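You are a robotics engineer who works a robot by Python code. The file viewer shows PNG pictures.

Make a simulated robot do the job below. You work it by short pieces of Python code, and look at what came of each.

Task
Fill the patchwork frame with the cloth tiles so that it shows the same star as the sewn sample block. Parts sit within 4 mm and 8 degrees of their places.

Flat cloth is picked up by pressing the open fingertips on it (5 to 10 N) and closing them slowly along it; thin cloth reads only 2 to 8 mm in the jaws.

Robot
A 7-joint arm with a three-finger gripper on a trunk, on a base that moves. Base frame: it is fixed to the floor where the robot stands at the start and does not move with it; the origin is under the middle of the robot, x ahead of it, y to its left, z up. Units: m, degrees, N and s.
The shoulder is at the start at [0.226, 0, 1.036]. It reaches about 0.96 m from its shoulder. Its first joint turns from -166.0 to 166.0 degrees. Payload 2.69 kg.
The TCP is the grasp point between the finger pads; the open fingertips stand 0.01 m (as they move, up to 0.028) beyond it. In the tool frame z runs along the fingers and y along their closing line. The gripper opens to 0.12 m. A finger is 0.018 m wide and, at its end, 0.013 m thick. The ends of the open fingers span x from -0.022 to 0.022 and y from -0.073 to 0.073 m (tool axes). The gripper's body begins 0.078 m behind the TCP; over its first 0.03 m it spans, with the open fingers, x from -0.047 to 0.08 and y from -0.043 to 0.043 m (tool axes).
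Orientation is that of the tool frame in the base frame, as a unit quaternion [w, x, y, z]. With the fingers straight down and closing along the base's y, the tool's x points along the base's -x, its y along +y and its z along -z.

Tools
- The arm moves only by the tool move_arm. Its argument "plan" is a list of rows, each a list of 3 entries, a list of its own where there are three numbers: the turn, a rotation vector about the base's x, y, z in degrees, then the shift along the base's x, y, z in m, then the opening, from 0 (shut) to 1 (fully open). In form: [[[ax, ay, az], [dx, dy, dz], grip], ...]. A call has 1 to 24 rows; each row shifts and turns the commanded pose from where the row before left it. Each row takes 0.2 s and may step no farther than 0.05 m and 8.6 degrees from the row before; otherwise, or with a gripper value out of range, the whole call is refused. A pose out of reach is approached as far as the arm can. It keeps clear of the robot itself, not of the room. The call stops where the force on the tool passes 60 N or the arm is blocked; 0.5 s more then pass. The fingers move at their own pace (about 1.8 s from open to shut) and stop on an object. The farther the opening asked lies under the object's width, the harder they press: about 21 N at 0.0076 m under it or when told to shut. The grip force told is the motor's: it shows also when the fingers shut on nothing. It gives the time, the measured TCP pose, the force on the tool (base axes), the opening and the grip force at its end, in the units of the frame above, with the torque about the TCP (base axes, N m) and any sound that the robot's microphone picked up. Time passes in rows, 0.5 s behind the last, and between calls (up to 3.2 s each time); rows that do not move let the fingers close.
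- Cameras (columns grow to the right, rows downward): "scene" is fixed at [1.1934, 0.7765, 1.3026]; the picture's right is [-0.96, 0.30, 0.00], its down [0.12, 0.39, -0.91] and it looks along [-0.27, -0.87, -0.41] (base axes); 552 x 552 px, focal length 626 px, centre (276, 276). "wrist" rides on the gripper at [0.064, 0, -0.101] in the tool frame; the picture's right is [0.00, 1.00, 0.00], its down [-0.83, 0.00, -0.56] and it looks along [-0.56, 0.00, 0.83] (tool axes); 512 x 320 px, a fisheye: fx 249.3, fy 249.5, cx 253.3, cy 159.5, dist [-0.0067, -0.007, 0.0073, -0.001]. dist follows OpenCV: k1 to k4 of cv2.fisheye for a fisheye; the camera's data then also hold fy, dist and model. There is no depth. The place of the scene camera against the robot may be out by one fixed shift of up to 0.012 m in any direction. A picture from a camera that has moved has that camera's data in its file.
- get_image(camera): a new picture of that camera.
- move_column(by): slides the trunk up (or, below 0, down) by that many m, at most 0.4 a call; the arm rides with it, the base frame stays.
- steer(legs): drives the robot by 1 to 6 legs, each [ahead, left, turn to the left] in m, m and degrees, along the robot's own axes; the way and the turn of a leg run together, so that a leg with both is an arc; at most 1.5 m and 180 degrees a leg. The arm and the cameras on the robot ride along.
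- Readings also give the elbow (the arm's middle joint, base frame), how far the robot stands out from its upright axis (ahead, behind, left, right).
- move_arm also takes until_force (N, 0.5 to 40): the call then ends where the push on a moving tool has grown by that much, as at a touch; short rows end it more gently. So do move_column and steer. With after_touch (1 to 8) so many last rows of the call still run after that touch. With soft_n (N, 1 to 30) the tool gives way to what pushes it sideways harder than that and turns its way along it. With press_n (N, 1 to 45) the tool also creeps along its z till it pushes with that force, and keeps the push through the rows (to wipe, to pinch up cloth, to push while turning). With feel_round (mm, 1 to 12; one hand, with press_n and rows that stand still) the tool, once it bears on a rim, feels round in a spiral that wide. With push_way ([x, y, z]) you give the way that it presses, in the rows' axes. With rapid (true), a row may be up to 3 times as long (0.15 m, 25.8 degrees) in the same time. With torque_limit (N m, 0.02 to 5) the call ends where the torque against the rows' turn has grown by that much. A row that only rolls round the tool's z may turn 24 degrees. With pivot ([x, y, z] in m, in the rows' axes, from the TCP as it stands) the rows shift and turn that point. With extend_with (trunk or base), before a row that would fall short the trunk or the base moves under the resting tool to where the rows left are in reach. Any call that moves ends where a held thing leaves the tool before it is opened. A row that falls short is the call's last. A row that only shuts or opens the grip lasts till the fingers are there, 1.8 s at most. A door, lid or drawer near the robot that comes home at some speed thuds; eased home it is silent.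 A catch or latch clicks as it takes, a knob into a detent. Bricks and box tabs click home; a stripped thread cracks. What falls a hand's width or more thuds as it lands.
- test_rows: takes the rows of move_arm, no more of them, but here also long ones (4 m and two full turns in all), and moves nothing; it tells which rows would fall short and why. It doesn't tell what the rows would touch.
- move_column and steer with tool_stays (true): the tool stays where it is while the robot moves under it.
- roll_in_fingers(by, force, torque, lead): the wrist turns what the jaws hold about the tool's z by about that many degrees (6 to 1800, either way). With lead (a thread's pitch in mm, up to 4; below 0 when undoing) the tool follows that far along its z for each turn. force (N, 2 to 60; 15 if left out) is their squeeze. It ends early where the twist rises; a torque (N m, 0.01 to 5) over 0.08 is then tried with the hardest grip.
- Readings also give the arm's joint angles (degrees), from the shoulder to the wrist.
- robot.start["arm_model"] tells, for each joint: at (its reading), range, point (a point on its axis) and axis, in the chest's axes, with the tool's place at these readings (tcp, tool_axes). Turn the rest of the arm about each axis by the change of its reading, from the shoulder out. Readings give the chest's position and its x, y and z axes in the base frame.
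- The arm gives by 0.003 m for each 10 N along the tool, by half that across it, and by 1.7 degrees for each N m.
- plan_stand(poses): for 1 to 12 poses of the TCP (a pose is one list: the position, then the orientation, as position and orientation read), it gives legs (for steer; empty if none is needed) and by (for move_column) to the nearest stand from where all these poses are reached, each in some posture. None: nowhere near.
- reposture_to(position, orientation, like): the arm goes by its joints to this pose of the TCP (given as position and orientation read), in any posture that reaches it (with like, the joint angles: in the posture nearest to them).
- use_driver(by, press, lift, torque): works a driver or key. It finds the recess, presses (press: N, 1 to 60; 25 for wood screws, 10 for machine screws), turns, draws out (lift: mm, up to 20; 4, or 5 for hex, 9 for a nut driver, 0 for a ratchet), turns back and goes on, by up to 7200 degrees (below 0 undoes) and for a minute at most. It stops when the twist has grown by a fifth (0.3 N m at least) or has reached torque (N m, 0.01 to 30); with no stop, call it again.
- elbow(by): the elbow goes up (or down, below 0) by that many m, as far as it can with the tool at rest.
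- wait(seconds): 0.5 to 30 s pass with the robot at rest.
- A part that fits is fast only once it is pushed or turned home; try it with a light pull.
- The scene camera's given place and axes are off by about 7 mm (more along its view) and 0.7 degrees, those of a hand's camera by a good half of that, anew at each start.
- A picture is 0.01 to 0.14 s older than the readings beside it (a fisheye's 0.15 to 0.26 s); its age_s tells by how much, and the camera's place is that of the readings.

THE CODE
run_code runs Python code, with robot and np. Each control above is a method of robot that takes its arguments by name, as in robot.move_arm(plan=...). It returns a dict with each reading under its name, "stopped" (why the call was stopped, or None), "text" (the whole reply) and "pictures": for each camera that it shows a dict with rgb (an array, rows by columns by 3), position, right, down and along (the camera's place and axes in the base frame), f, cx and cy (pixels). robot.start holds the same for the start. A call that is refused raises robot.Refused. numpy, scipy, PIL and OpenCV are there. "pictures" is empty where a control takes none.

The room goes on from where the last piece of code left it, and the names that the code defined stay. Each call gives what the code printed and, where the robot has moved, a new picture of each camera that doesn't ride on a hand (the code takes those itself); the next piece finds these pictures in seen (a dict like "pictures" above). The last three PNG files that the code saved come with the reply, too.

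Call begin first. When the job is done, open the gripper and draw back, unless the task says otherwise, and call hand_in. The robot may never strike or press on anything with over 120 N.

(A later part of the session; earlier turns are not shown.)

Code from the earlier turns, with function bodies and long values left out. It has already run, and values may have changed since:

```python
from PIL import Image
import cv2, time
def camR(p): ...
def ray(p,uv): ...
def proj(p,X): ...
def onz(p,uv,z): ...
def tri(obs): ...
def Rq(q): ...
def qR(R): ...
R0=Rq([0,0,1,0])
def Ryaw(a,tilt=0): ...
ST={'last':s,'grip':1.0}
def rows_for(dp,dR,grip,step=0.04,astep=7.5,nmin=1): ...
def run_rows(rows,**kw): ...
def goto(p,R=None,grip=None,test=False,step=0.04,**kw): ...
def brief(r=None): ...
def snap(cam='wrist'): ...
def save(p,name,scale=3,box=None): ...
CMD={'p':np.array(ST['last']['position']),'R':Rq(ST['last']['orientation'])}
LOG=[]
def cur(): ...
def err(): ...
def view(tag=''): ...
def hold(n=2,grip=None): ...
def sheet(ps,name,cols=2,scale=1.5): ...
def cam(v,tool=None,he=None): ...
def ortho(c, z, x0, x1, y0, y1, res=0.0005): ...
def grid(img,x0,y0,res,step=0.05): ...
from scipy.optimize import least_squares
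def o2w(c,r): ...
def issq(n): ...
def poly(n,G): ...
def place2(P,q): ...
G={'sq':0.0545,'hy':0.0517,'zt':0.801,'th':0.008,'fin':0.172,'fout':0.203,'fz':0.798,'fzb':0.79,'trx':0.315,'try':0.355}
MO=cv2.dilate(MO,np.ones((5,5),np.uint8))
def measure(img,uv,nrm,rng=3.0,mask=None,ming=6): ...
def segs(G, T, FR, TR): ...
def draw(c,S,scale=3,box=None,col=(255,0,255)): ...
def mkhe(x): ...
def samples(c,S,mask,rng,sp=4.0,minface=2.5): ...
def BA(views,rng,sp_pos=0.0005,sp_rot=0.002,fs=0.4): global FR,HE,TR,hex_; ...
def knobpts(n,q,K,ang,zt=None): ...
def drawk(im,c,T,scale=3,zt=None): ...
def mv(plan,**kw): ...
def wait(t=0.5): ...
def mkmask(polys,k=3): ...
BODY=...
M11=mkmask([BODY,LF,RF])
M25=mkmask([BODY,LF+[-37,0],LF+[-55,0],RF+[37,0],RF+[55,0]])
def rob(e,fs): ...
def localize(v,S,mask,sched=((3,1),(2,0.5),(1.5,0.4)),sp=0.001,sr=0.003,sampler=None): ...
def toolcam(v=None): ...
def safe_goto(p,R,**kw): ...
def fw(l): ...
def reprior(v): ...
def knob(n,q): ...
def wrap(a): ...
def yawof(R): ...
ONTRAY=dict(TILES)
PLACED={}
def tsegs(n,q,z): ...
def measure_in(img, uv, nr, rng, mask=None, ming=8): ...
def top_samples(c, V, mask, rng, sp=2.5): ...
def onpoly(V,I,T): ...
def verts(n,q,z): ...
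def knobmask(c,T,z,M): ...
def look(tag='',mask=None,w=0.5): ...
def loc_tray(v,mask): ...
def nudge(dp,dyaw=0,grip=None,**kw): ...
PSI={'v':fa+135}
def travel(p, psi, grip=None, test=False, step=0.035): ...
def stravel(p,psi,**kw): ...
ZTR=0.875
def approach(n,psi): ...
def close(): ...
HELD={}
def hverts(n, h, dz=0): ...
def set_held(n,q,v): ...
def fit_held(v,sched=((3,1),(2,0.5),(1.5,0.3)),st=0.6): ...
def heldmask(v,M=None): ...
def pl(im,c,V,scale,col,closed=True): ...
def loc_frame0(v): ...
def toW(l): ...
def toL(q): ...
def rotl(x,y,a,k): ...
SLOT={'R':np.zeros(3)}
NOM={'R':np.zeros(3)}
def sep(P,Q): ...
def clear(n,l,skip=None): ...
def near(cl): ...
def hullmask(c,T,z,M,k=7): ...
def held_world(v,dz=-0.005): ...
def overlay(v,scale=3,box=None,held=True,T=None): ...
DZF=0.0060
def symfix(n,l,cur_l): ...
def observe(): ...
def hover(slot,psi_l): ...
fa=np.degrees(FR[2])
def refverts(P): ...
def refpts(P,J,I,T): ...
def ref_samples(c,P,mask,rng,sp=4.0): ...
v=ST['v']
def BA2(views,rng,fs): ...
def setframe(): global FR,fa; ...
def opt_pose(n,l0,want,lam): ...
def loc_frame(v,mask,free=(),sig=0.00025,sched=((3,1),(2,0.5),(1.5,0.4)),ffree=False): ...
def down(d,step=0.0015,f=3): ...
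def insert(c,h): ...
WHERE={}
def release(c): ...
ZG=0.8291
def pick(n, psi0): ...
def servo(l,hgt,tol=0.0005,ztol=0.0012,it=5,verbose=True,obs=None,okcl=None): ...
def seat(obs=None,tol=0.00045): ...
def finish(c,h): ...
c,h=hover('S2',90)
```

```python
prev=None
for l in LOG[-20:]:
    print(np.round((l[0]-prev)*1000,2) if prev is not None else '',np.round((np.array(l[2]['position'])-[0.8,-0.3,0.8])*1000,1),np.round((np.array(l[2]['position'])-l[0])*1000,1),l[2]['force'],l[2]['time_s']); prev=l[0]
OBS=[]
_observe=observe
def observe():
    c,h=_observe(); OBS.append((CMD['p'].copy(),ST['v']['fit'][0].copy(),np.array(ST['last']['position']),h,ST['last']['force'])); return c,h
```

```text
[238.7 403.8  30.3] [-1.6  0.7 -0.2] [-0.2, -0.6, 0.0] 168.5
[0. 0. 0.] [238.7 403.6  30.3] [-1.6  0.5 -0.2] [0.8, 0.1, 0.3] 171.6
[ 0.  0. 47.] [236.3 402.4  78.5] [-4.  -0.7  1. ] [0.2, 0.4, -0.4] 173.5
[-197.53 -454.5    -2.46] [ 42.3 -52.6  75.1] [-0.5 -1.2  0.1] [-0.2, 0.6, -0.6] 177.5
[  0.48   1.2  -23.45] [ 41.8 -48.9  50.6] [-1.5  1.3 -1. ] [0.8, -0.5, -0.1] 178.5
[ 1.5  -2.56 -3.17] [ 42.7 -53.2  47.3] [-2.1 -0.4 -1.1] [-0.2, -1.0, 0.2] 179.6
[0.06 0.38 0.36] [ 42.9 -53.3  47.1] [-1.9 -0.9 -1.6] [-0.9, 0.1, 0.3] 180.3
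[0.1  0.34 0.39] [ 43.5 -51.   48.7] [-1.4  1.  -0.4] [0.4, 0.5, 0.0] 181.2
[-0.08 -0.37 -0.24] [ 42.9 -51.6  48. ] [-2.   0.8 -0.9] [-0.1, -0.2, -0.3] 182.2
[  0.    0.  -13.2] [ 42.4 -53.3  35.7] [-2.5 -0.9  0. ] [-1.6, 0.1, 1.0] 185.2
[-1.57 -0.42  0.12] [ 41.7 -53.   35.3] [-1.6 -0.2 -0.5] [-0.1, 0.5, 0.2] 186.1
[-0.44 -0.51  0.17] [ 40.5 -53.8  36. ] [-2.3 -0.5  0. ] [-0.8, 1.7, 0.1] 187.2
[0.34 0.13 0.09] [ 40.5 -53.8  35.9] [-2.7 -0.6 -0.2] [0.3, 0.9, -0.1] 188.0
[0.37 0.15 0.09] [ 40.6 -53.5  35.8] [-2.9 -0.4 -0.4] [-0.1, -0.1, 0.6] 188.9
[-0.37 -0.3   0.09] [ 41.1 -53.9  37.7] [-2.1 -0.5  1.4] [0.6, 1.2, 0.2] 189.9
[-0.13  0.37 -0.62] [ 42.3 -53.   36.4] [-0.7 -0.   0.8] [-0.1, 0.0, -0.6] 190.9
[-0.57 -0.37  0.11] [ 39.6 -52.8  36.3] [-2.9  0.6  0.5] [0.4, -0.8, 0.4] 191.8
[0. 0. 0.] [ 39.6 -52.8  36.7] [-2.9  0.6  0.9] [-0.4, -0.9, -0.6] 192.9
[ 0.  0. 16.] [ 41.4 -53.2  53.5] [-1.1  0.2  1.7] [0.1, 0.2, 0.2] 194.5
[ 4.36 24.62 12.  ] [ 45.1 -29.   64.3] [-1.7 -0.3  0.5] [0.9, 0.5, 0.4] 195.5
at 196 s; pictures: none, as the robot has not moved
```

```python
BI=[]
def aim(l,c):
    # shift of the command that puts the tile on l, by the mean offset of the looks so far
    t=symfix(HELD['n'],l,c); w=0.8**np.arange(len(BI))[::-1]; b=(np.array(BI)*w[:,None]).sum(0)/w.sum()
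    return np.array([*toW(t)[:2],0])-b-CMD['p']
def servo(l,hgt,tol=0.0005,ztol=0.0012,it=6,obs=None,minit=0,keep=False):
    n=HELD['n']
    if not keep: BI.clear()
    for i in range(it+1):
        c,h=obs if (obs is not None and i==0) else observe()
        BI.append(np.array([*toW(c)[:2],h])-CMD['p'])
        t=symfix(n,l,c); e=toW(t)[:2]-toW(c)[:2]; da=np.degrees(t[2]-c[2]); F=ST['last']['force']; cl=clear(n,c)
        good=np.linalg.norm(e)<tol and abs(da)<0.5 and abs(h-hgt)<ztol and i>=minit
        if good or i==it: print('   it%d h %.1f e %s da %.2f F %s cl %s | %s'%(i,h*1000,np.round(e*1000,2),da,F,near(cl),ST['s'][1])); return c,h
        if np.linalg.norm(F)>9: raise RuntimeError('force %s'%F)
        d=aim(l,c)+[0,0,hgt]; p=ST['v']['fit'][0][:2]; cw=toW(c)[:2]; a=np.radians(da) if abs(da)>0.3 else 0
        if np.linalg.norm(d)<0.0005 and a==0: d[2]+=0.0005*(1 if h<hgt else -1)
        r=nudge(d,np.degrees(a))
        if r['stopped']: raise RuntimeError('stopped')
def hover(slot,psi_l,want=2.4):
    n=HELD['n']; fin=opt_pose(n,SLOT[slot],0.5,0.05); ins=opt_pose(n,fin,want,0.12)
    print(' slot',slot,'final',np.round(fin[:2]*1000,1),near(clear(n,fin)),'insert',np.round(ins[:2]*1000,1),round(np.degrees(ins[2]-fin[2]),1),near(clear(n,ins)))
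    HELD.update(fin=fin,ins=ins,slot=slot)
    h=HELD['h']; psi=fa+psi_l; per=90 if issq(n) else 360
    dy=(np.degrees(toW(ins)[2])-(psi+np.degrees(h[5]))+per/2)%per-per/2
    assert abs(dy)<15,dy
    psi+=dy; kx=knob(n,toW(ins))-place2(h[None,:2],np.array([0,0,np.radians(psi)]))[0]
    if CMD['p'][2]<ZTR-0.005: nudge([0,0,ZTR-CMD['p'][2]])
    stravel([*kx,ZTR],psi)
    p=np.array(ST['last']['position']); zf=G['zt']+DZF-h[2]
    nudge([*(kx-p[:2]),zf+0.017-p[2]])
    c,hh=servo(ins,0.013,tol=0.0009,minit=2); print(' ',ST['s'][0],'j7',ST['last']['joint angles'][6]); return c,hh
def seat(obs=None,tol=0.00045):
    c,h=servo(HELD['fin'],0.0007,tol=tol,ztol=0.0007,it=10,obs=obs,keep=True)
    e=symfix(HELD['n'],HELD['fin'],c)-c
    if h>0.0016 or np.linalg.norm(e[:2])>0.0009 or abs(np.degrees(e[2]))>1.5: raise RuntimeError('not seated as planned')
    return c,h
def finish(c,h,tol=0.00045):
    n=HELD['n']; d=aim(HELD['ins'],c); m=int(np.ceil((h+0.002)/0.0015))
    rows=[[[0,0,0],[0,0,-(h+0.002)/m],0.0] for i in range(m)]; rows[0][1][0]=float(d[0]); rows[0][1][1]=float(d[1])
    p0=CMD['p'].copy(); r=mv(rows,until_force=2.5); CMD['p'][:2]=p0[:2]+d[:2]
    c,h=observe()
    print('  down: h %.1f F %s'%(h*1000,ST['last']['force']),near(clear(n,c)),ST['s'][0])
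    if h>0.0015: raise RuntimeError('early touch')
    for b in BI: b[2]=h-CMD['p'][2]
    c,h=seat((c,h),tol); release(c)
pick('S4',87); c,h=hover('S1',90); finish(c,h); Image.fromarray(overlay(ST['v'])).save('b.png')
```

```text
pick S4 psi 87.1 e [-0.7  0.2  0.4] 0.16 tile shift [ 0.3  0.1 -0.1] j7 78.3
  0.0101 held xyz [  0.     0.66 -32.04] rpy [ -0.03   0.   -87.76] n [26  8 17 51] med 0.07
  0.0101 held xyz [  0.05   0.54 -32.14] rpy [  0.2    0.03 -87.7 ] n [17  9 15 51] med 0.13
 slot S1 final [-56.5  56.5] {'rx': 0.5, 'ry': 0.5} insert [-54.7  54.7] 0.0 {'rx': 2.3, 'ry': 2.3}
   it2 h 13.2 e [-0.58  0.07] da 0.35 F [0.2, 0.0, 0.5] cl {'rx': 2.7, 'ry': 2.1} | d[-0.4 -0.5 -0. ] tr101:0.23 sm23:0.06 fr170:0.14 pl97:0.19 
  held xyz [ -0.06   1.01 -32.42] rpy [ -0.15   0.05 -90.07] n [27  8 16 51] med 0.17 j7 9.5
STOPPED: stopped in row 10: the force on the tool changed by as much as was asked; the commanded po
  down: h 2.0 F [-0.3, 0.5, -0.1] {'rx': 3.3, 'ry': 2.0} held xyz [ -0.02   1.03 -32.39] rpy [ -0.18   0.02 -90.  ] n [27  8 16 51] med 0.11
Traceback (most recent call last):
  File "code36", line 48, in <module>
    pick('S4',87); c,h=hover('S1',90); finish(c,h); Image.fromarray(overlay(ST['v'])).save('b.png')
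                                       ~~~~~~^^^^^
  File "code36", line 45, in finish
    if h>0.0015: raise RuntimeError('early touch')
                 ^^^^^^^^^^^^^^^^^^^^^^^^^^^^^^^^^
RuntimeError: early touch
at 218 s; pictures: scene
```

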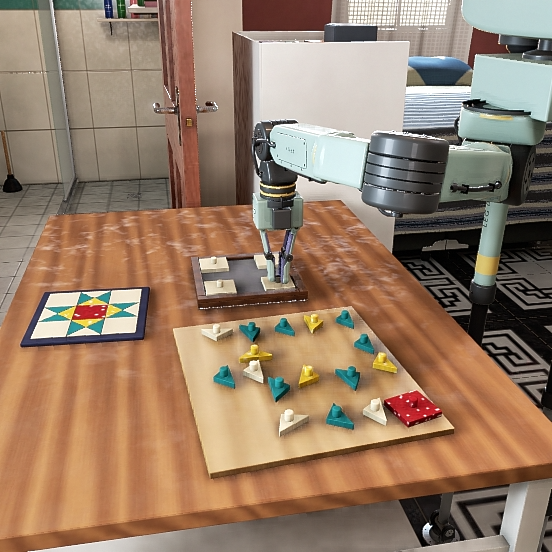

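```python
def finish(c,h,tol=0.00045):
    n=HELD['n']; d=aim(HELD['ins'],c); m=int(np.ceil((h+0.001)/0.0015))
    rows=[[[0,0,0],[0,0,-(h+0.001)/m],0.0] for i in range(m)]; rows[0][1][0]=float(d[0]); rows[0][1][1]=float(d[1])
    p0=CMD['p'].copy(); r=mv(rows,until_force=2.5); CMD['p'][:2]=p0[:2]+d[:2]
    c,h=observe()
    print('  down: h %.1f F %s'%(h*1000,ST['last']['force']),near(clear(n,c)),ST['s'][0])
    if h>0.0035: raise RuntimeError('early touch')
    for b in BI: b[2]=h-CMD['p'][2]
    c,h=seat((c,h),tol); release(c)
BI.clear(); c,h=seat(); release(c)
def survey(psi_l=90,l=(0,-0.01),z=0.90,tilt=12,sig=0.0005):
    stravel([*CMD['p'][:2],max(CMD['p'][2],ZTR)],PSI['v'])
    stravel([*fw(l),z],fa+psi_l,grip=1.0); goto([*fw(l),z],Ryaw(fa+psi_l,tilt)); v=look('s',MO,w=0.8); print(loc_frame(v,MO,sig=sig)); goto([*fw(l),z],Ryaw(fa+psi_l)); return v
def report(Q=None):
    for n,q in (Q or PLACED).items():
        l=toL(q); e=l-symfix(n,NOM[WHERE[n]],l); print(n,WHERE[n],np.round(e[:2]*1000,1),round(np.degrees(e[2]),1),near(clear(n,l)))
v=survey(); report(v['Q']); Image.fromarray(overlay(v)).save('a.png')
```

```text
Traceback (most recent call last):
  File "code37", line 11, in <module>
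    BI.clear(); c,h=seat(); release(c)
                    ~~~~^^
  File "code36", line 35, in seat
    c,h=servo(HELD['fin'],0.0007,tol=tol,ztol=0.0007,it=10,obs=obs,keep=True)
        ~~~~~^^^^^^^^^^^^^^^^^^^^^^^^^^^^^^^^^^^^^^^^^^^^^^^^^^^^^^^^^^^^^^^^
  File "code36", line 16, in servo
    if np.linalg.norm(F)>9: raise RuntimeError('force %s'%F)
                            ^^^^^^^^^^^^^^^^^^^^^^^^^^^^^^^^
RuntimeError: force [0.3, -0.1, 9.8]
at 225 s; pictures: scene
```

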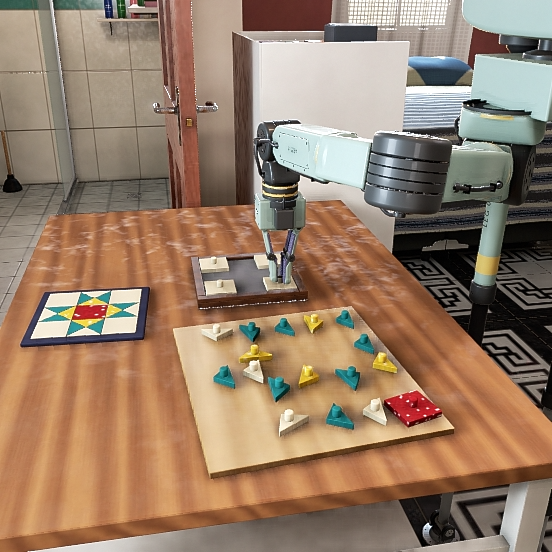

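```python
for o in OBS[-12:]: print(np.round(o[0],4),np.round(o[1],4),o[2],round(o[3]*1000,1),o[4])
print(ST['s']); v=ST['v']
nudge([0,0,0.002]); c,h=observe(); print(h,ST['last']['force'],near(clear('S4',c)),ST['s'])
Image.fromarray(overlay(v)).save('a.png')
```

```text
[ 0.8599 -0.2414  0.8519] [ 0.8562 -0.2419  0.8513] [ 0.8568 -0.2416  0.8512] 16.4 [0.9, 0.6, -0.3]
[ 0.861  -0.2427  0.8484] [ 0.8584 -0.2436  0.8478] [ 0.8579 -0.2434  0.8482] 12.8 [0.3, -0.5, -0.4]
[ 0.8605 -0.2423  0.8485] [ 0.858  -0.243   0.8482] [ 0.8584 -0.2425  0.8482] 13.2 [0.2, 0.0, 0.5]
[ 0.8603 -0.2423  0.8379] [ 0.8586 -0.243   0.8369] [ 0.8597 -0.2425  0.8379] 2.0 [-0.3, 0.5, -0.1]
[ 0.8603 -0.2423  0.8379] [ 0.8586 -0.243   0.8369] [ 0.8597 -0.2425  0.8379] 2.0 [-0.5, -0.5, 0.4]
[ 0.8576 -0.2403  0.8366] [ 0.8565 -0.2409  0.8366] [ 0.8567 -0.2402  0.8366] 1.7 [2.0, -3.5, 2.4]
[ 0.8571 -0.2402  0.836 ] [ 0.8563 -0.2409  0.8366] [ 0.8566 -0.2401  0.8366] 1.7 [1.4, -3.5, 2.1]
[ 0.8569 -0.2402  0.8351] [ 0.8563 -0.2409  0.8366] [ 0.8565 -0.2401  0.8366] 1.7 [1.9, -3.6, 4.6]
[ 0.8567 -0.2402  0.8346] [ 0.8553 -0.2409  0.8368] [ 0.8551 -0.2396  0.8382] 1.9 [3.1, -2.5, 5.3]
[ 0.8568 -0.2402  0.8341] [ 0.8551 -0.2409  0.8367] [ 0.855  -0.2396  0.8382] 1.8 [2.2, -0.9, 7.6]
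[ 0.857  -0.2402  0.8336] [ 0.8551 -0.2409  0.8367] [ 0.855  -0.2396  0.8382] 1.8 [3.1, -0.6, 7.2]
[ 0.8571 -0.2402  0.8332] [ 0.8551 -0.2409  0.8367] [ 0.855  -0.2397  0.8382] 1.8 [0.3, -0.1, 9.8]
('held xyz [  0.03   1.01 -32.35] rpy [ -0.13   0.07 -89.84] n [27  8 16 51] med 0.12', 'd[ 0.1 -1.2 -1.5] tr101:0.25 sm20:0.05 fr170:0.16 pl92:0.19 ')
0.0018879141826090295 [0.3, -0.2, 4.5] {'rx': -0.2, 'ry': 0.5} ('held xyz [  0.03   1.01 -32.35] rpy [ -0.1    0.04 -89.8 ] n [27  8 16 51] med 0.13', 'd[ 0.1 -1.3 -1.4] tr102:0.25 sm20:0.03 fr170:0.15 pl92:0.18 ')
at 226 s; pictures: scene, a.png
```

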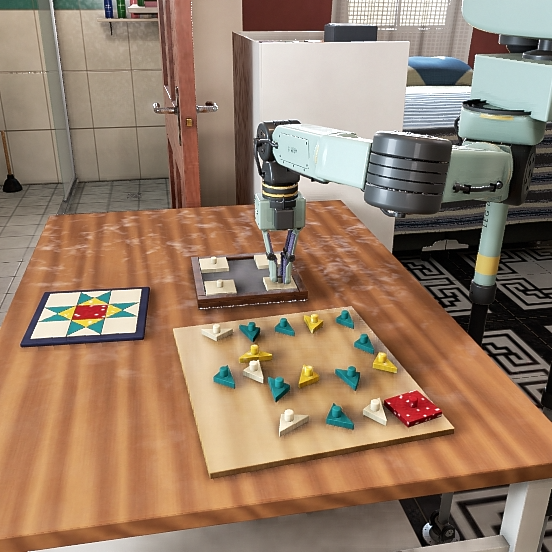

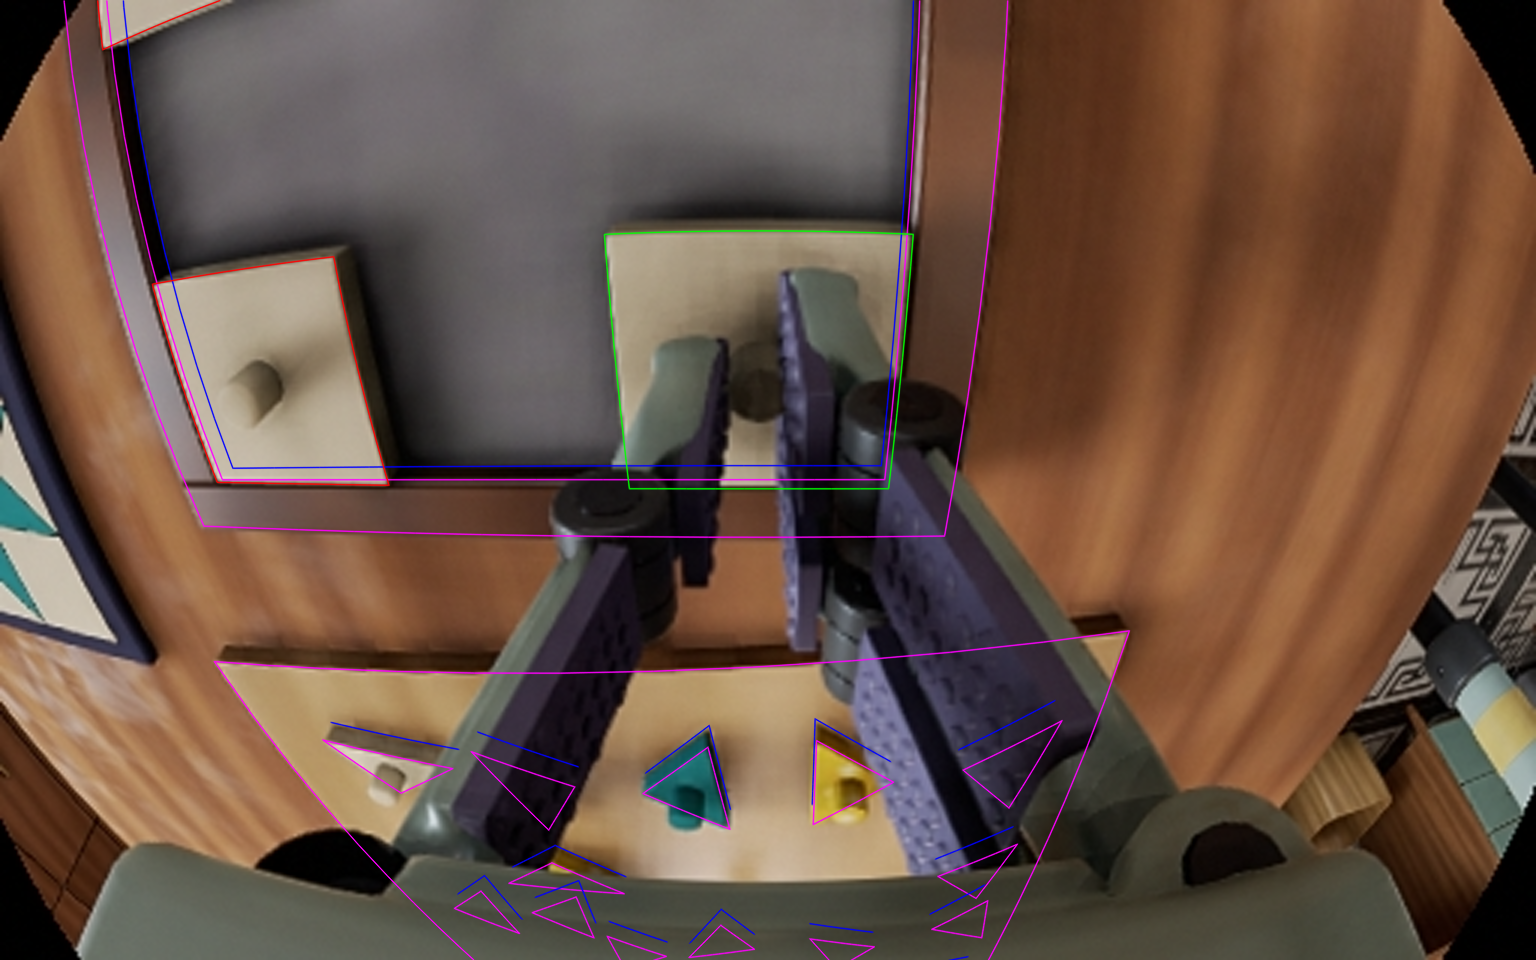

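```python
def fit_held(v,sched=((3,1),(2,0.5),(1.5,0.3)),st=0.8,sz=0.0015):
    n=HELD['n']; h=HELD['h'].copy(); h0=HELD['h0']; c=toolcam(v); sig=np.array([0.001,0.001,sz,np.radians(st),np.radians(st),0.1])
    for rng,fs in sched:
        I,T,uv,nr=top_samples(c,hverts(n,h),M11,rng,sp=2)
        ef=lambda h:((proj(c,onpoly(hverts(n,h),I,T))-uv)*nr).sum(1)
        o=least_squares(lambda h:np.concatenate([rob(ef(h),fs)*0.7,(h-h0)/sig]),h,x_scale=0.001); h=o.x
    HELD['h']=h; HELD['pts']=uv
    return 'held xyz %s rpy %s n %s med %.2f'%(np.round(h[:3]*1000,2),np.round(np.degrees(h[3:]),2),np.bincount(I),np.median(abs(ef(h))))
print(HELD['h0']); print(fit_held(v,st=5,sz=0.005)); print(fit_held(v,st=0.8,sz=0.005))
b=(185,60,320,180); im=draw(cam(v),[],8,b); im2=draw(cam(v),[],8); pl(im2,toolcam(v),hverts('S4',HELD['h']),8,(0,255,0))
for u in HELD['pts']: cv2.circle(im2,tuple(np.int32((u+0.5)*8)),2,(255,0,0),-1)
Image.fromarray(np.hstack([im,im2[b[1]*8:b[3]*8,b[0]*8:b[2]*8]])).save('a.png')
print([ (l[2]['time_s'],l[2]['width'],l[2]['finger_force']) for l in LOG[-20:]])
```

```text
[-0.0003  0.0003 -0.032   0.      0.     -1.5685]
held xyz [  0.34   0.82 -33.68] rpy [ -0.45  -0.29 -89.97] n [26  9 16 51] med 0.07
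held xyz [  0.35   0.8  -33.69] rpy [ -0.37  -0.06 -89.92] n [26  9 16 51] med 0.07
[(195.5, 0.0161, 0.0), (196.7, 0.0161, 0.1), (200.5, 0.0241, 0.0), (201.6, 0.0241, 0.1), (203.3, 0.0241, 0.1), (205.8, 0.0101, 15.2), (207.7, 0.0101, 14.5), (211.5, 0.0097, 14.6), (212.6, 0.0097, 14.7), (213.6, 0.0097, 14.1), (214.8, 0.0097, 14.5), (217.8, 0.0097, 14.5), (219.4, 0.0097, 14.4), (220.2, 0.0097, 14.2), (221.0, 0.0097, 14.9), (221.9, 0.0097, 14.7), (222.7, 0.0097, 14.6), (223.5, 0.0097, 14.1), (224.3, 0.0097, 14.7), (225.3, 0.0097, 13.8)]
at 226 s; pictures: none, as the robot has not moved
```

```python
nudge([0,0,0.0012]); c,h=observe(); print(h,ST['last']['force'],near(clear('S4',c)),ST['s'])
assert h<0.0015
release(c)
def survey(psi_l=90,l=(0,-0.01),z=0.90,tilt=12,sig=0.0005):
    if CMD['p'][2]<ZTR-0.005: nudge([0,0,ZTR-CMD['p'][2]])
    stravel([*fw(l),z],fa+psi_l,grip=1.0); goto([*fw(l),z],Ryaw(fa+psi_l,tilt)); v=look('s',MO,w=0.8); print(loc_frame(v,MO,sig=sig)); goto([*fw(l),z],Ryaw(fa+psi_l)); return v
def report(Q=None):
    for n,q in (Q or PLACED).items():
        l=toL(q); e=l-symfix(n,NOM[WHERE[n]],l); print(n,WHERE[n],np.round(e[:2]*1000,1),round(np.degrees(e[2]),1),near(clear(n,l)))
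v=survey(l=(0,-0.03)); report(); report(v['Q']); Image.fromarray(overlay(v)).save('a.png')
for n,q in ONTRAY.items(): print(n,q[:2],round(np.degrees(q[2]),1))
```

```text
0.0005930643766370869 [0.2, -0.2, 2.6] {'rx': -0.0, 'ry': 0.2} ('held xyz [  0.32   0.75 -33.63] rpy [ -0.36   0.04 -89.94] n [27  9 16 51] med 0.08', 'd[ 0.1 -1.2 -1.5] tr102:0.25 sm20:0.02 fr167:0.13 pl92:0.16 ')
  after d[ 1.  -0.8 -0. ] tr116:0.20 sm22:0.05 fr137:0.11 pl180:0.10  95
  placed S4 S1 off nominal [-1.1  0.5] 0.1 {'rx': -0.2, 'ry': 0.5}
d[-0.5  0.2  0.2] tr75:0.22 sm38:0.06 fr214:0.13 pl297:0.11 
S1 S3 [ 0.9 -0.8] 0.1 {'rx': 0.1, 'ry': 0.2}
S2 S0 [-0.3 -0. ] -0.6 {'rx': 1.0, 'ry': 0.7}
S3 S2 [-1.2 -0.7] -0.1 {'rx': -0.2, 'ry': 0.3}
S4 S1 [-1.1  0.5] 0.1 {'rx': -0.2, 'ry': 0.5}
S1 S3 [ 0.8 -0.8] 0.0 {'rx': 0.2, 'ry': 0.1}
S2 S0 [-0.2  0.2] -0.8 {'rx': 0.9, 'ry': 0.4}
S3 S2 [-0.9 -0.9] 0.0 {'rx': 0.1, 'ry': 0.1}
S4 S1 [-0.8  0.8] 0.1 {'rx': 0.2, 'ry': 0.2}
T1 [ 0.7882 -0.0822] -12.6
T2 [0.7921 0.002 ] -13.1
Y1 [0.7906 0.0622] 3.4
Y2 [ 0.8466 -0.0858] 174.6
T3 [0.8541 0.0833] -168.4
C1 [0.8538 0.1673] -16.1
T4 [ 0.8961 -0.0876] -1.7
Y3 [0.9124 0.0619] 152.1
T5 [0.9077 0.1641] 7.8
T6 [ 0.9543 -0.0896] -169.0
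Y4 [ 0.9691 -0.016 ] -96.9
C2 [0.9806 0.0259] -8.9
T7 [0.962  0.0778] 174.0
C3 [0.9711 0.1556] -67.2
C4 [ 1.0082 -0.1018] 74.9
T8 [1.0256 0.0273] -1.9
R [0.8039 0.1756] 8.1
at 235 s; pictures: scene, a.png
```

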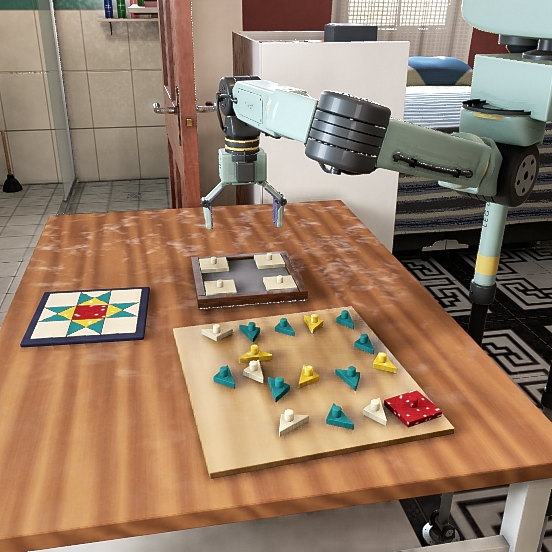

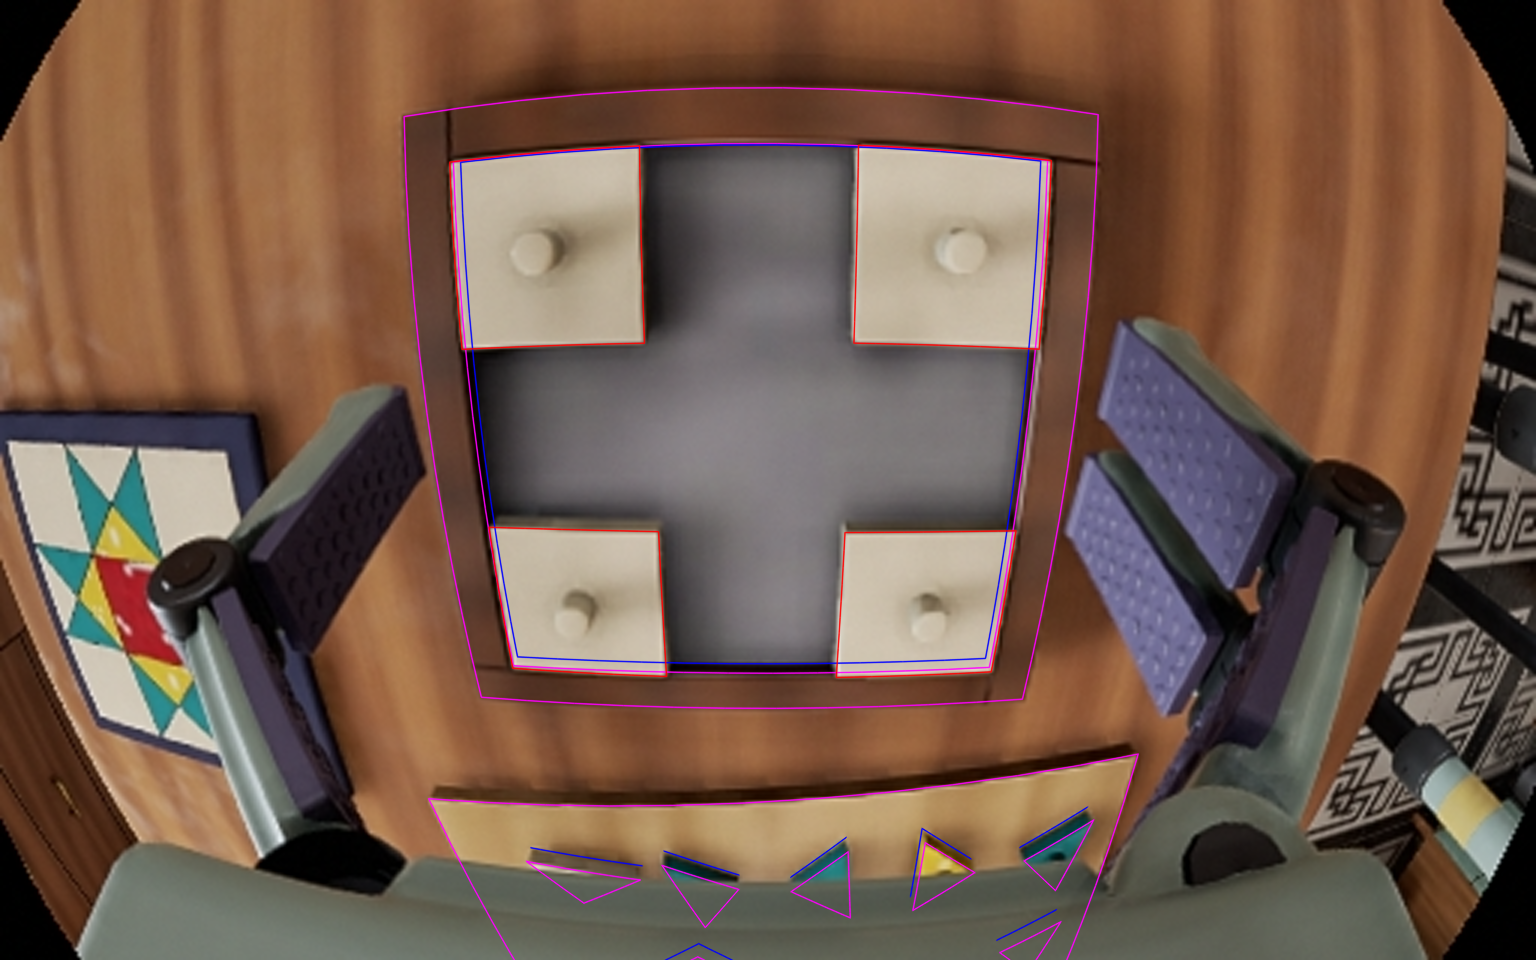

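```python
PLACED.update(v['Q'])
def fit_held(v,sched=((3,1),(2,0.5),(1.5,0.3)),st=0.6,sz=0.0012):
    n=HELD['n']; h=HELD['h'].copy(); h0=HELD['h0'].copy(); c=toolcam(v); sig=np.array([0.001,0.001,sz,np.radians(st),np.radians(st),0.1])
    if v['read']['width']<0.0104: h0[:2]=[0.0001,0.0006]; sig[:2]=[0.0003,0.0004]
    for rng,fs in sched:
        I,T,uv,nr=top_samples(c,hverts(n,h),M11,rng,sp=2 if issq(n) else 1.5)
        ef=lambda h:((proj(c,onpoly(hverts(n,h),I,T))-uv)*nr).sum(1)
        o=least_squares(lambda h:np.concatenate([rob(ef(h),fs)*0.6,(h-h0)/sig]),h,x_scale=0.001); h=o.x
    HELD['h']=h; HELD['pts']=uv
    return 'held xyz %s rpy %s n %s med %.2f w %.4f'%(np.round(h[:3]*1000,2),np.round(np.degrees(h[3:]),2),np.bincount(I),np.median(abs(ef(h))),v['read']['width'])
def zoom(v,b=(190,55,320,175),s=6):
    im=draw(cam(v),[],s,b); im2=overlay(v,s) if 'fit' in v else draw(cam(v),[],s)
    if HELD:
        pl(im2,toolcam(v),hverts(HELD['n'],HELD['h']),s,(0,255,0))
        for u in HELD['pts']: cv2.circle(im2,tuple(np.int32((u+0.5)*s)),2,(0,0,255),-1)
    return np.hstack([im,im2[b[1]*s:b[3]*s,b[0]*s:b[2]*s]])
def start(n,slot,psi_l,want=2.4):
    rel=psi_l-np.degrees(SLOT[slot][2]); psi=np.degrees(ONTRAY[n][2])+rel
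    psi=(psi+30)%360-30
    pick(n,psi); vv=ST['v']; z1=zoom(vv); c,h=hover(slot,psi_l,want)
    Image.fromarray(np.vstack([z1,zoom(ST['v'])])).save('a.png'); return c,h
c,h=start('C4','C0',180)
Image.fromarray(overlay(ST['v'])).save('b.png')
```

```text
pick C4 psi 74.9 e [ 0.8 -0.  -0.5] 0.17 tile shift [-0.2 -0.   0. ] j7 51.0
  0.0101 held xyz [  0.08   0.48 -33.22] rpy [-0.02  0.02  1.7 ] n [ 7  2 33] med 0.11 w 0.0101
  0.0101 held xyz [  0.07   0.5  -33.43] rpy [-0.02  0.07  2.31] n [11  3 33] med 0.24 w 0.0101
 slot C0 final [75.1  0. ] {'rx': 0.5, 'S1': 2.5, 'S2': 1.9} insert [73.3 -0.5] 0.0 {'rx': 2.3, 'S1': 2.1, 'S2': 2.0}
   it3 h 13.9 e [0.03 0.34] da -0.04 F [0.2, 0.0, -0.1] cl {'rx': 2.2, 'S1': 1.7, 'S2': 2.4} | d[ 0.1 -1.3 -0.2] tr205:0.20 fr115:0.21 pl152:0.14 
  held xyz [  0.18   1.03 -33.6 ] rpy [0.05 0.16 3.1 ] n [11  2 38] med 0.23 w 0.0101 j7 -65.0
at 252 s; pictures: scene, a.png, b.png
```

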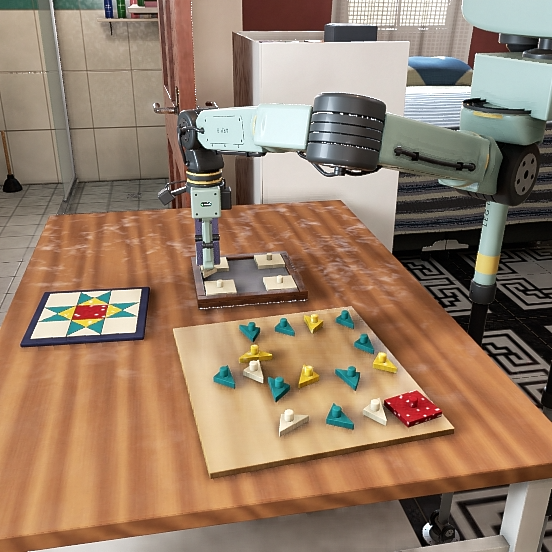

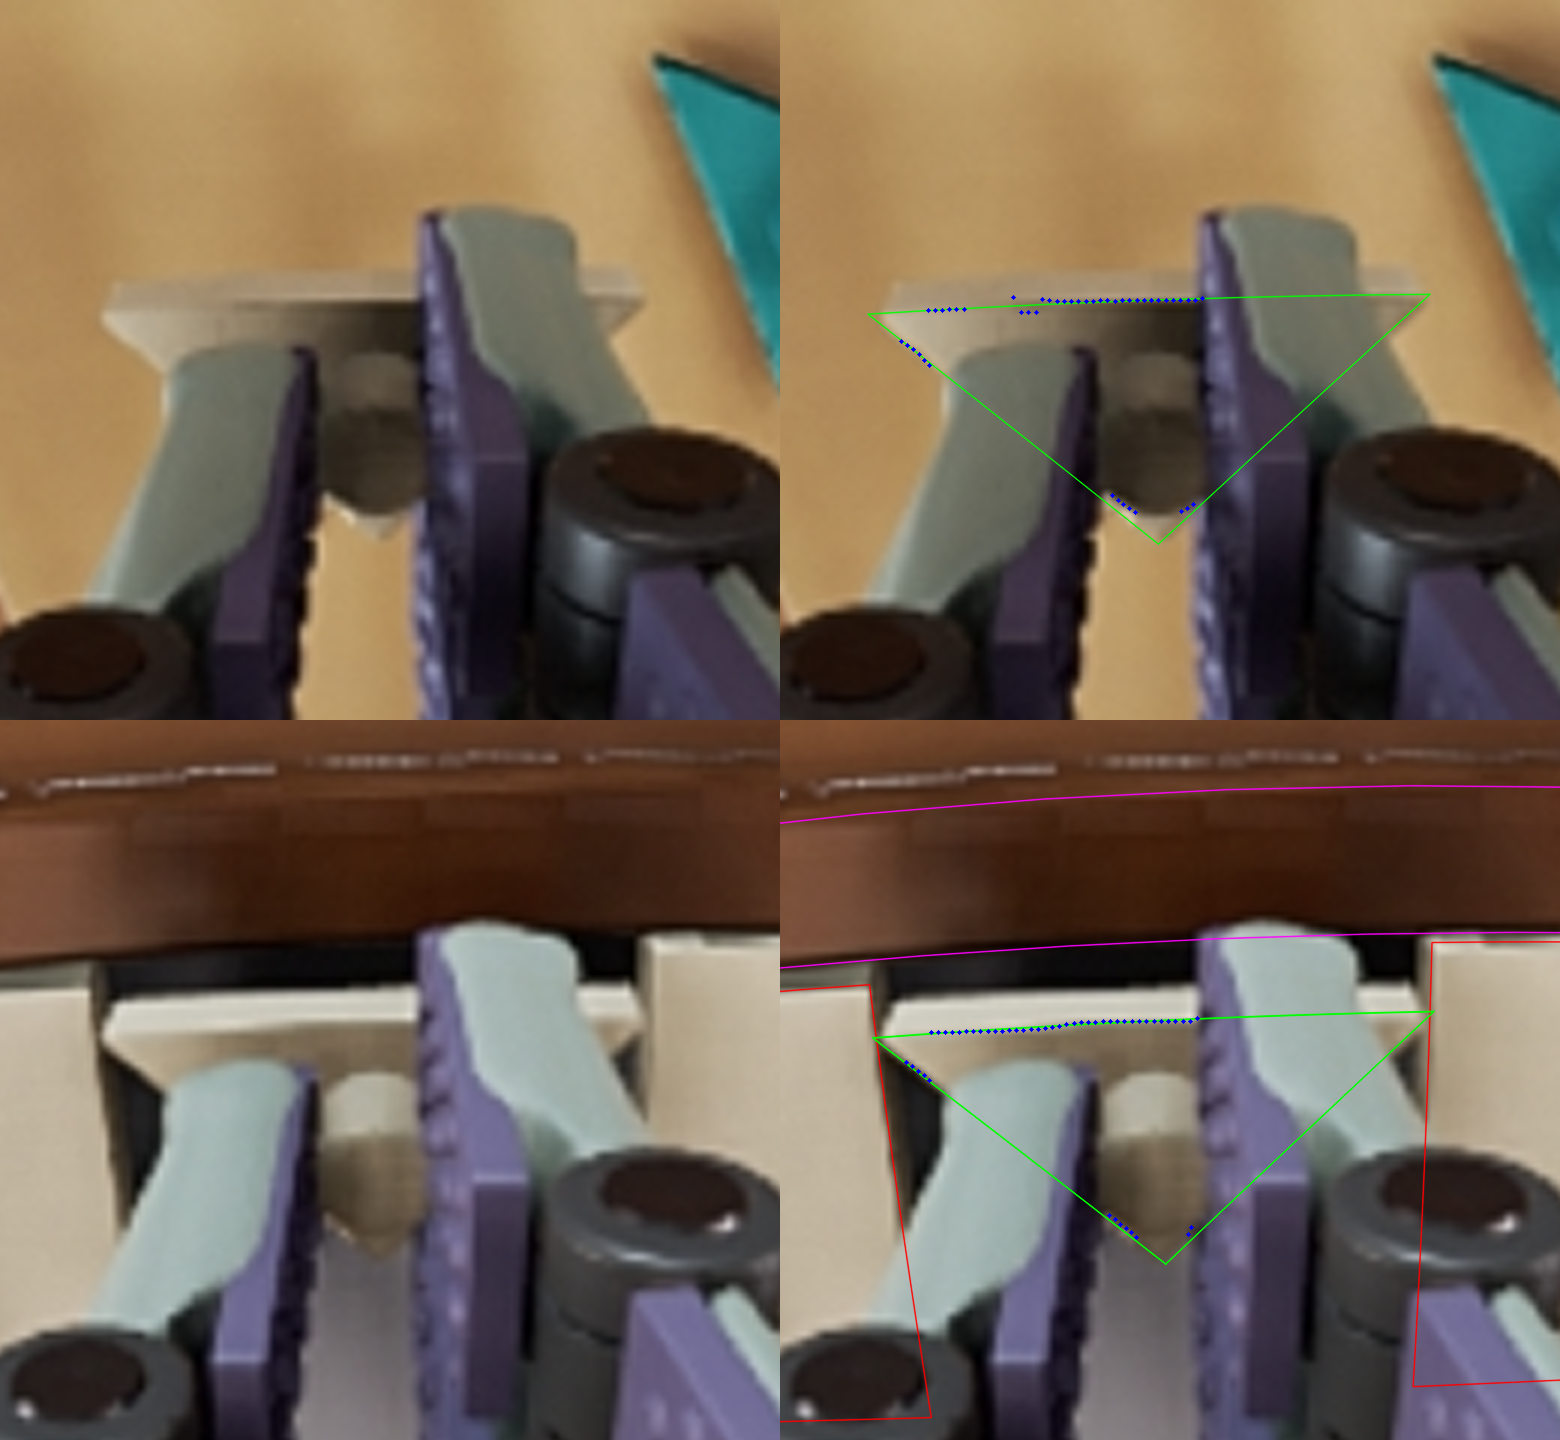

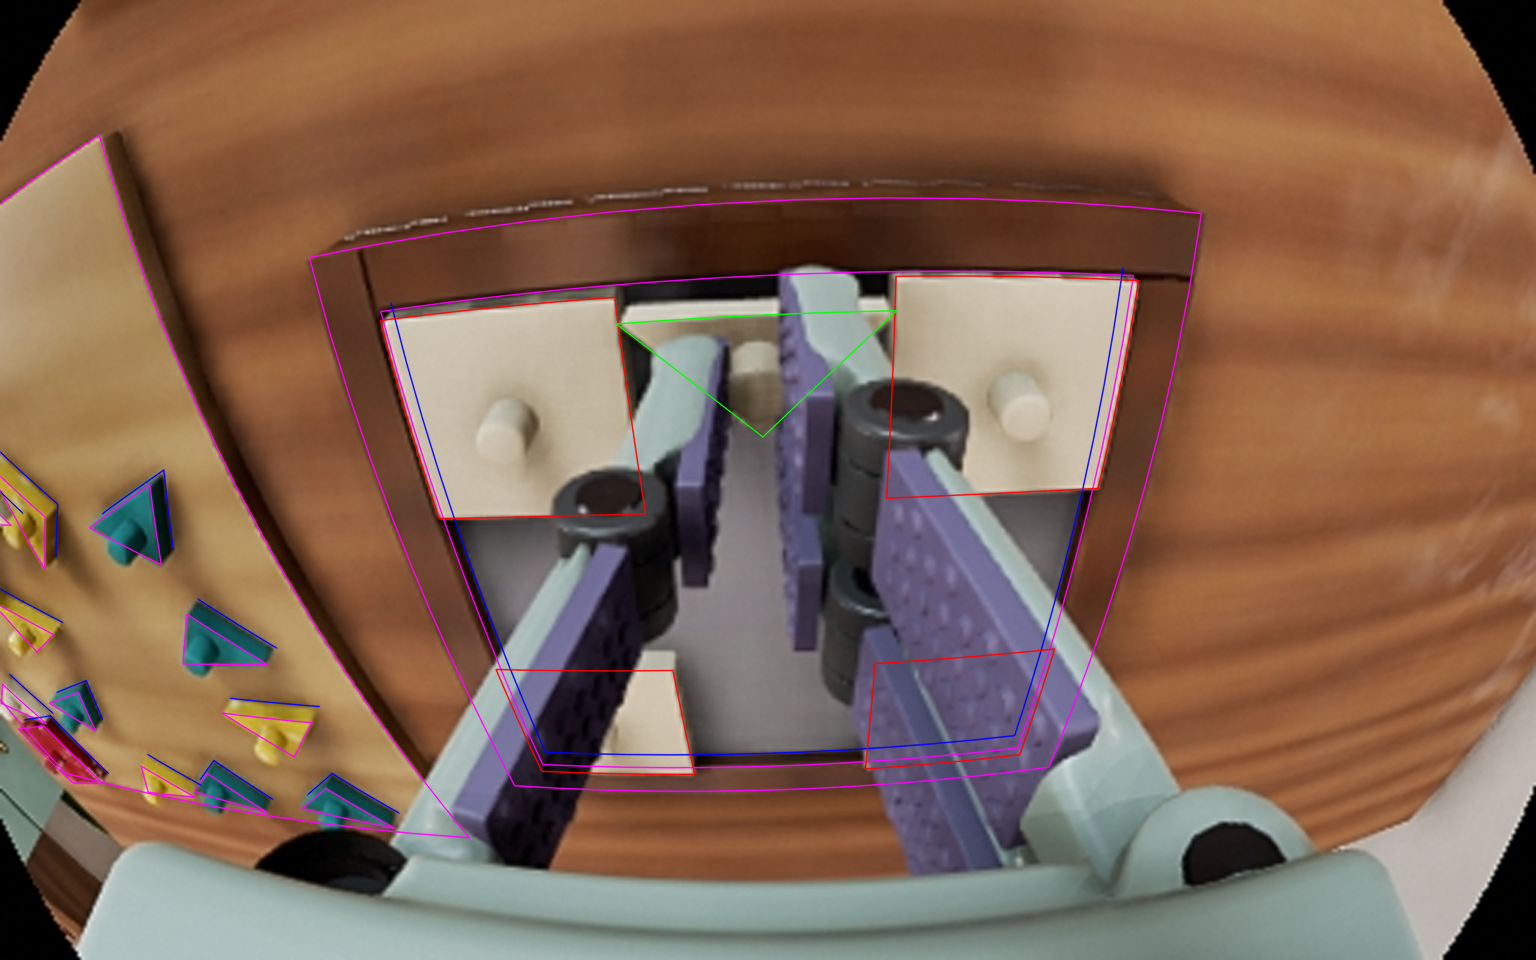

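```python
LFt=np.array([(650,346),(668,338),(690,335),(724,337),(727,400),(722,470),(704,585),(672,590),(667,620),(637,645),(545,870),(385,850),(555,555),(543,505),(560,478),(608,462),(632,410),(648,376)])
RFt=np.array([(783,272),(812,266),(850,272),(864,282),(866,305),(900,375),(955,385),(980,420),(975,465),(1190,795),(1120,870),(910,875),(858,705),(832,685),(830,650),(798,650),(780,540),(783,400)])
def fmask(w):
    d=(w-0.011)/2/0.00055*3
    return mkmask([BODY,LFt-[d+1,1],RFt+[d-1,-1]],k=3)
def edge_samples(c,A,B,cen,mask,rng,lo,sp):
    ab=proj(c,[A,B]); m=max(3,int(np.linalg.norm(ab[1]-ab[0])/sp)); t=np.linspace(lo,1-lo,m); e=B-A
    X=A+t[:,None]*e; uv=proj(c,X); tg=proj(c,X+e*0.01)-uv; tg/=np.linalg.norm(tg,axis=1,keepdims=True); nr=np.stack([-tg[:,1],tg[:,0]],1)
    if ((uv-cen)*nr).sum()<0: nr=-nr
    d,ok,gm=measure_in(c['rgb'].astype(np.float32),uv,nr,rng,mask)
    return t[ok],(uv+d[:,None]*nr)[ok],nr[ok]
TH=0.0086
def fit_held(v,sched=((3,1),(2,0.5),(1.5,0.3),(1.25,0.3)),st=0.6,sz=0.0012):
    n=HELD['n']; h=HELD['h'].copy(); h0=HELD['h0'].copy(); c=toolcam(v); sig=np.array([0.001,0.001,sz,np.radians(st),np.radians(st),0.1]); w=v['read']['width']
    if w<0.0104: h0[:2]=[0.0001,0.0006]; sig[:2]=[0.0003,0.0004]
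    a=np.linspace(0,2*np.pi,16)
    for rng,fs in sched:
        M=fmask(w); kp=np.vstack([R0.inv().apply(np.stack([h[0]+0.0056*np.cos(a),h[1]+0.0056*np.sin(a),np.full(16,h[2]+z)],1)) for z in (0.0005,0.0125)])
        cv2.fillConvexPoly(M,cv2.convexHull(np.int32(np.round(proj(c,kp)))),1)
        V=[hverts(n,h),hverts(n,h,-TH)]; m=len(V[0]); cen=proj(c,V[0].mean(0))[0]; Lv=[];I=[];T=[];UV=[];NR=[]
        for i in range(m):
            for lv in (0,1):
                A,B=V[lv][i],V[lv][(i+1)%m]
                if lv==1:
                    no=(A+B)/2-V[1].mean(0); e=(B-A)/np.linalg.norm(B-A); no-=e*(no@e); no/=np.linalg.norm(no); dv=c['position']-(A+B)/2
                    if no@dv/np.linalg.norm(dv)<0.2 or rng>2: continue
                t,uv,nr=edge_samples(c,A,B,cen,M,rng,0.05 if m==4 else 0.075,2 if m==4 else 1.5)
                Lv+=[lv]*len(t); I+=[i]*len(t); T.append(t); UV.append(uv); NR.append(nr)
        Lv=np.array(Lv);I=np.array(I);T=np.concatenate(T);uv=np.concatenate(UV);nr=np.concatenate(NR)
        def ef(x):
            V=np.array([hverts(n,x[:6]),hverts(n,x[:6],-TH+x[6])]); X=V[Lv,I]+T[:,None]*(V[Lv,(I+1)%m]-V[Lv,I])
            return ((proj(c,X)-uv)*nr).sum(1)
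        o=least_squares(lambda x:np.concatenate([rob(ef(x),fs)*0.6,(x[:6]-h0)/sig,[x[6]/0.0004]]),np.append(h,0),x_scale=0.001); h=o.x[:6]
    HELD['h']=h; HELD['pts']=uv
    return 'held xyz %s rpy %s n %s th %.1f med %.2f w %.4f'%(np.round(h[:3]*1000,2),np.round(np.degrees(h[3:]),2),np.bincount(I+m*Lv),(TH-o.x[6])*1000,np.median(abs(ef(o.x))),w)
print(fit_held(ST['v'])); Image.fromarray(zoom(ST['v'],s=7)).save('a.png')
```

```text
held xyz [  0.1    0.75 -33.24] rpy [-0.01  0.3   2.13] n [ 7  1 36  0  0 35] th 8.9 med 0.15 w 0.0101
at 252 s; pictures: a.png
```

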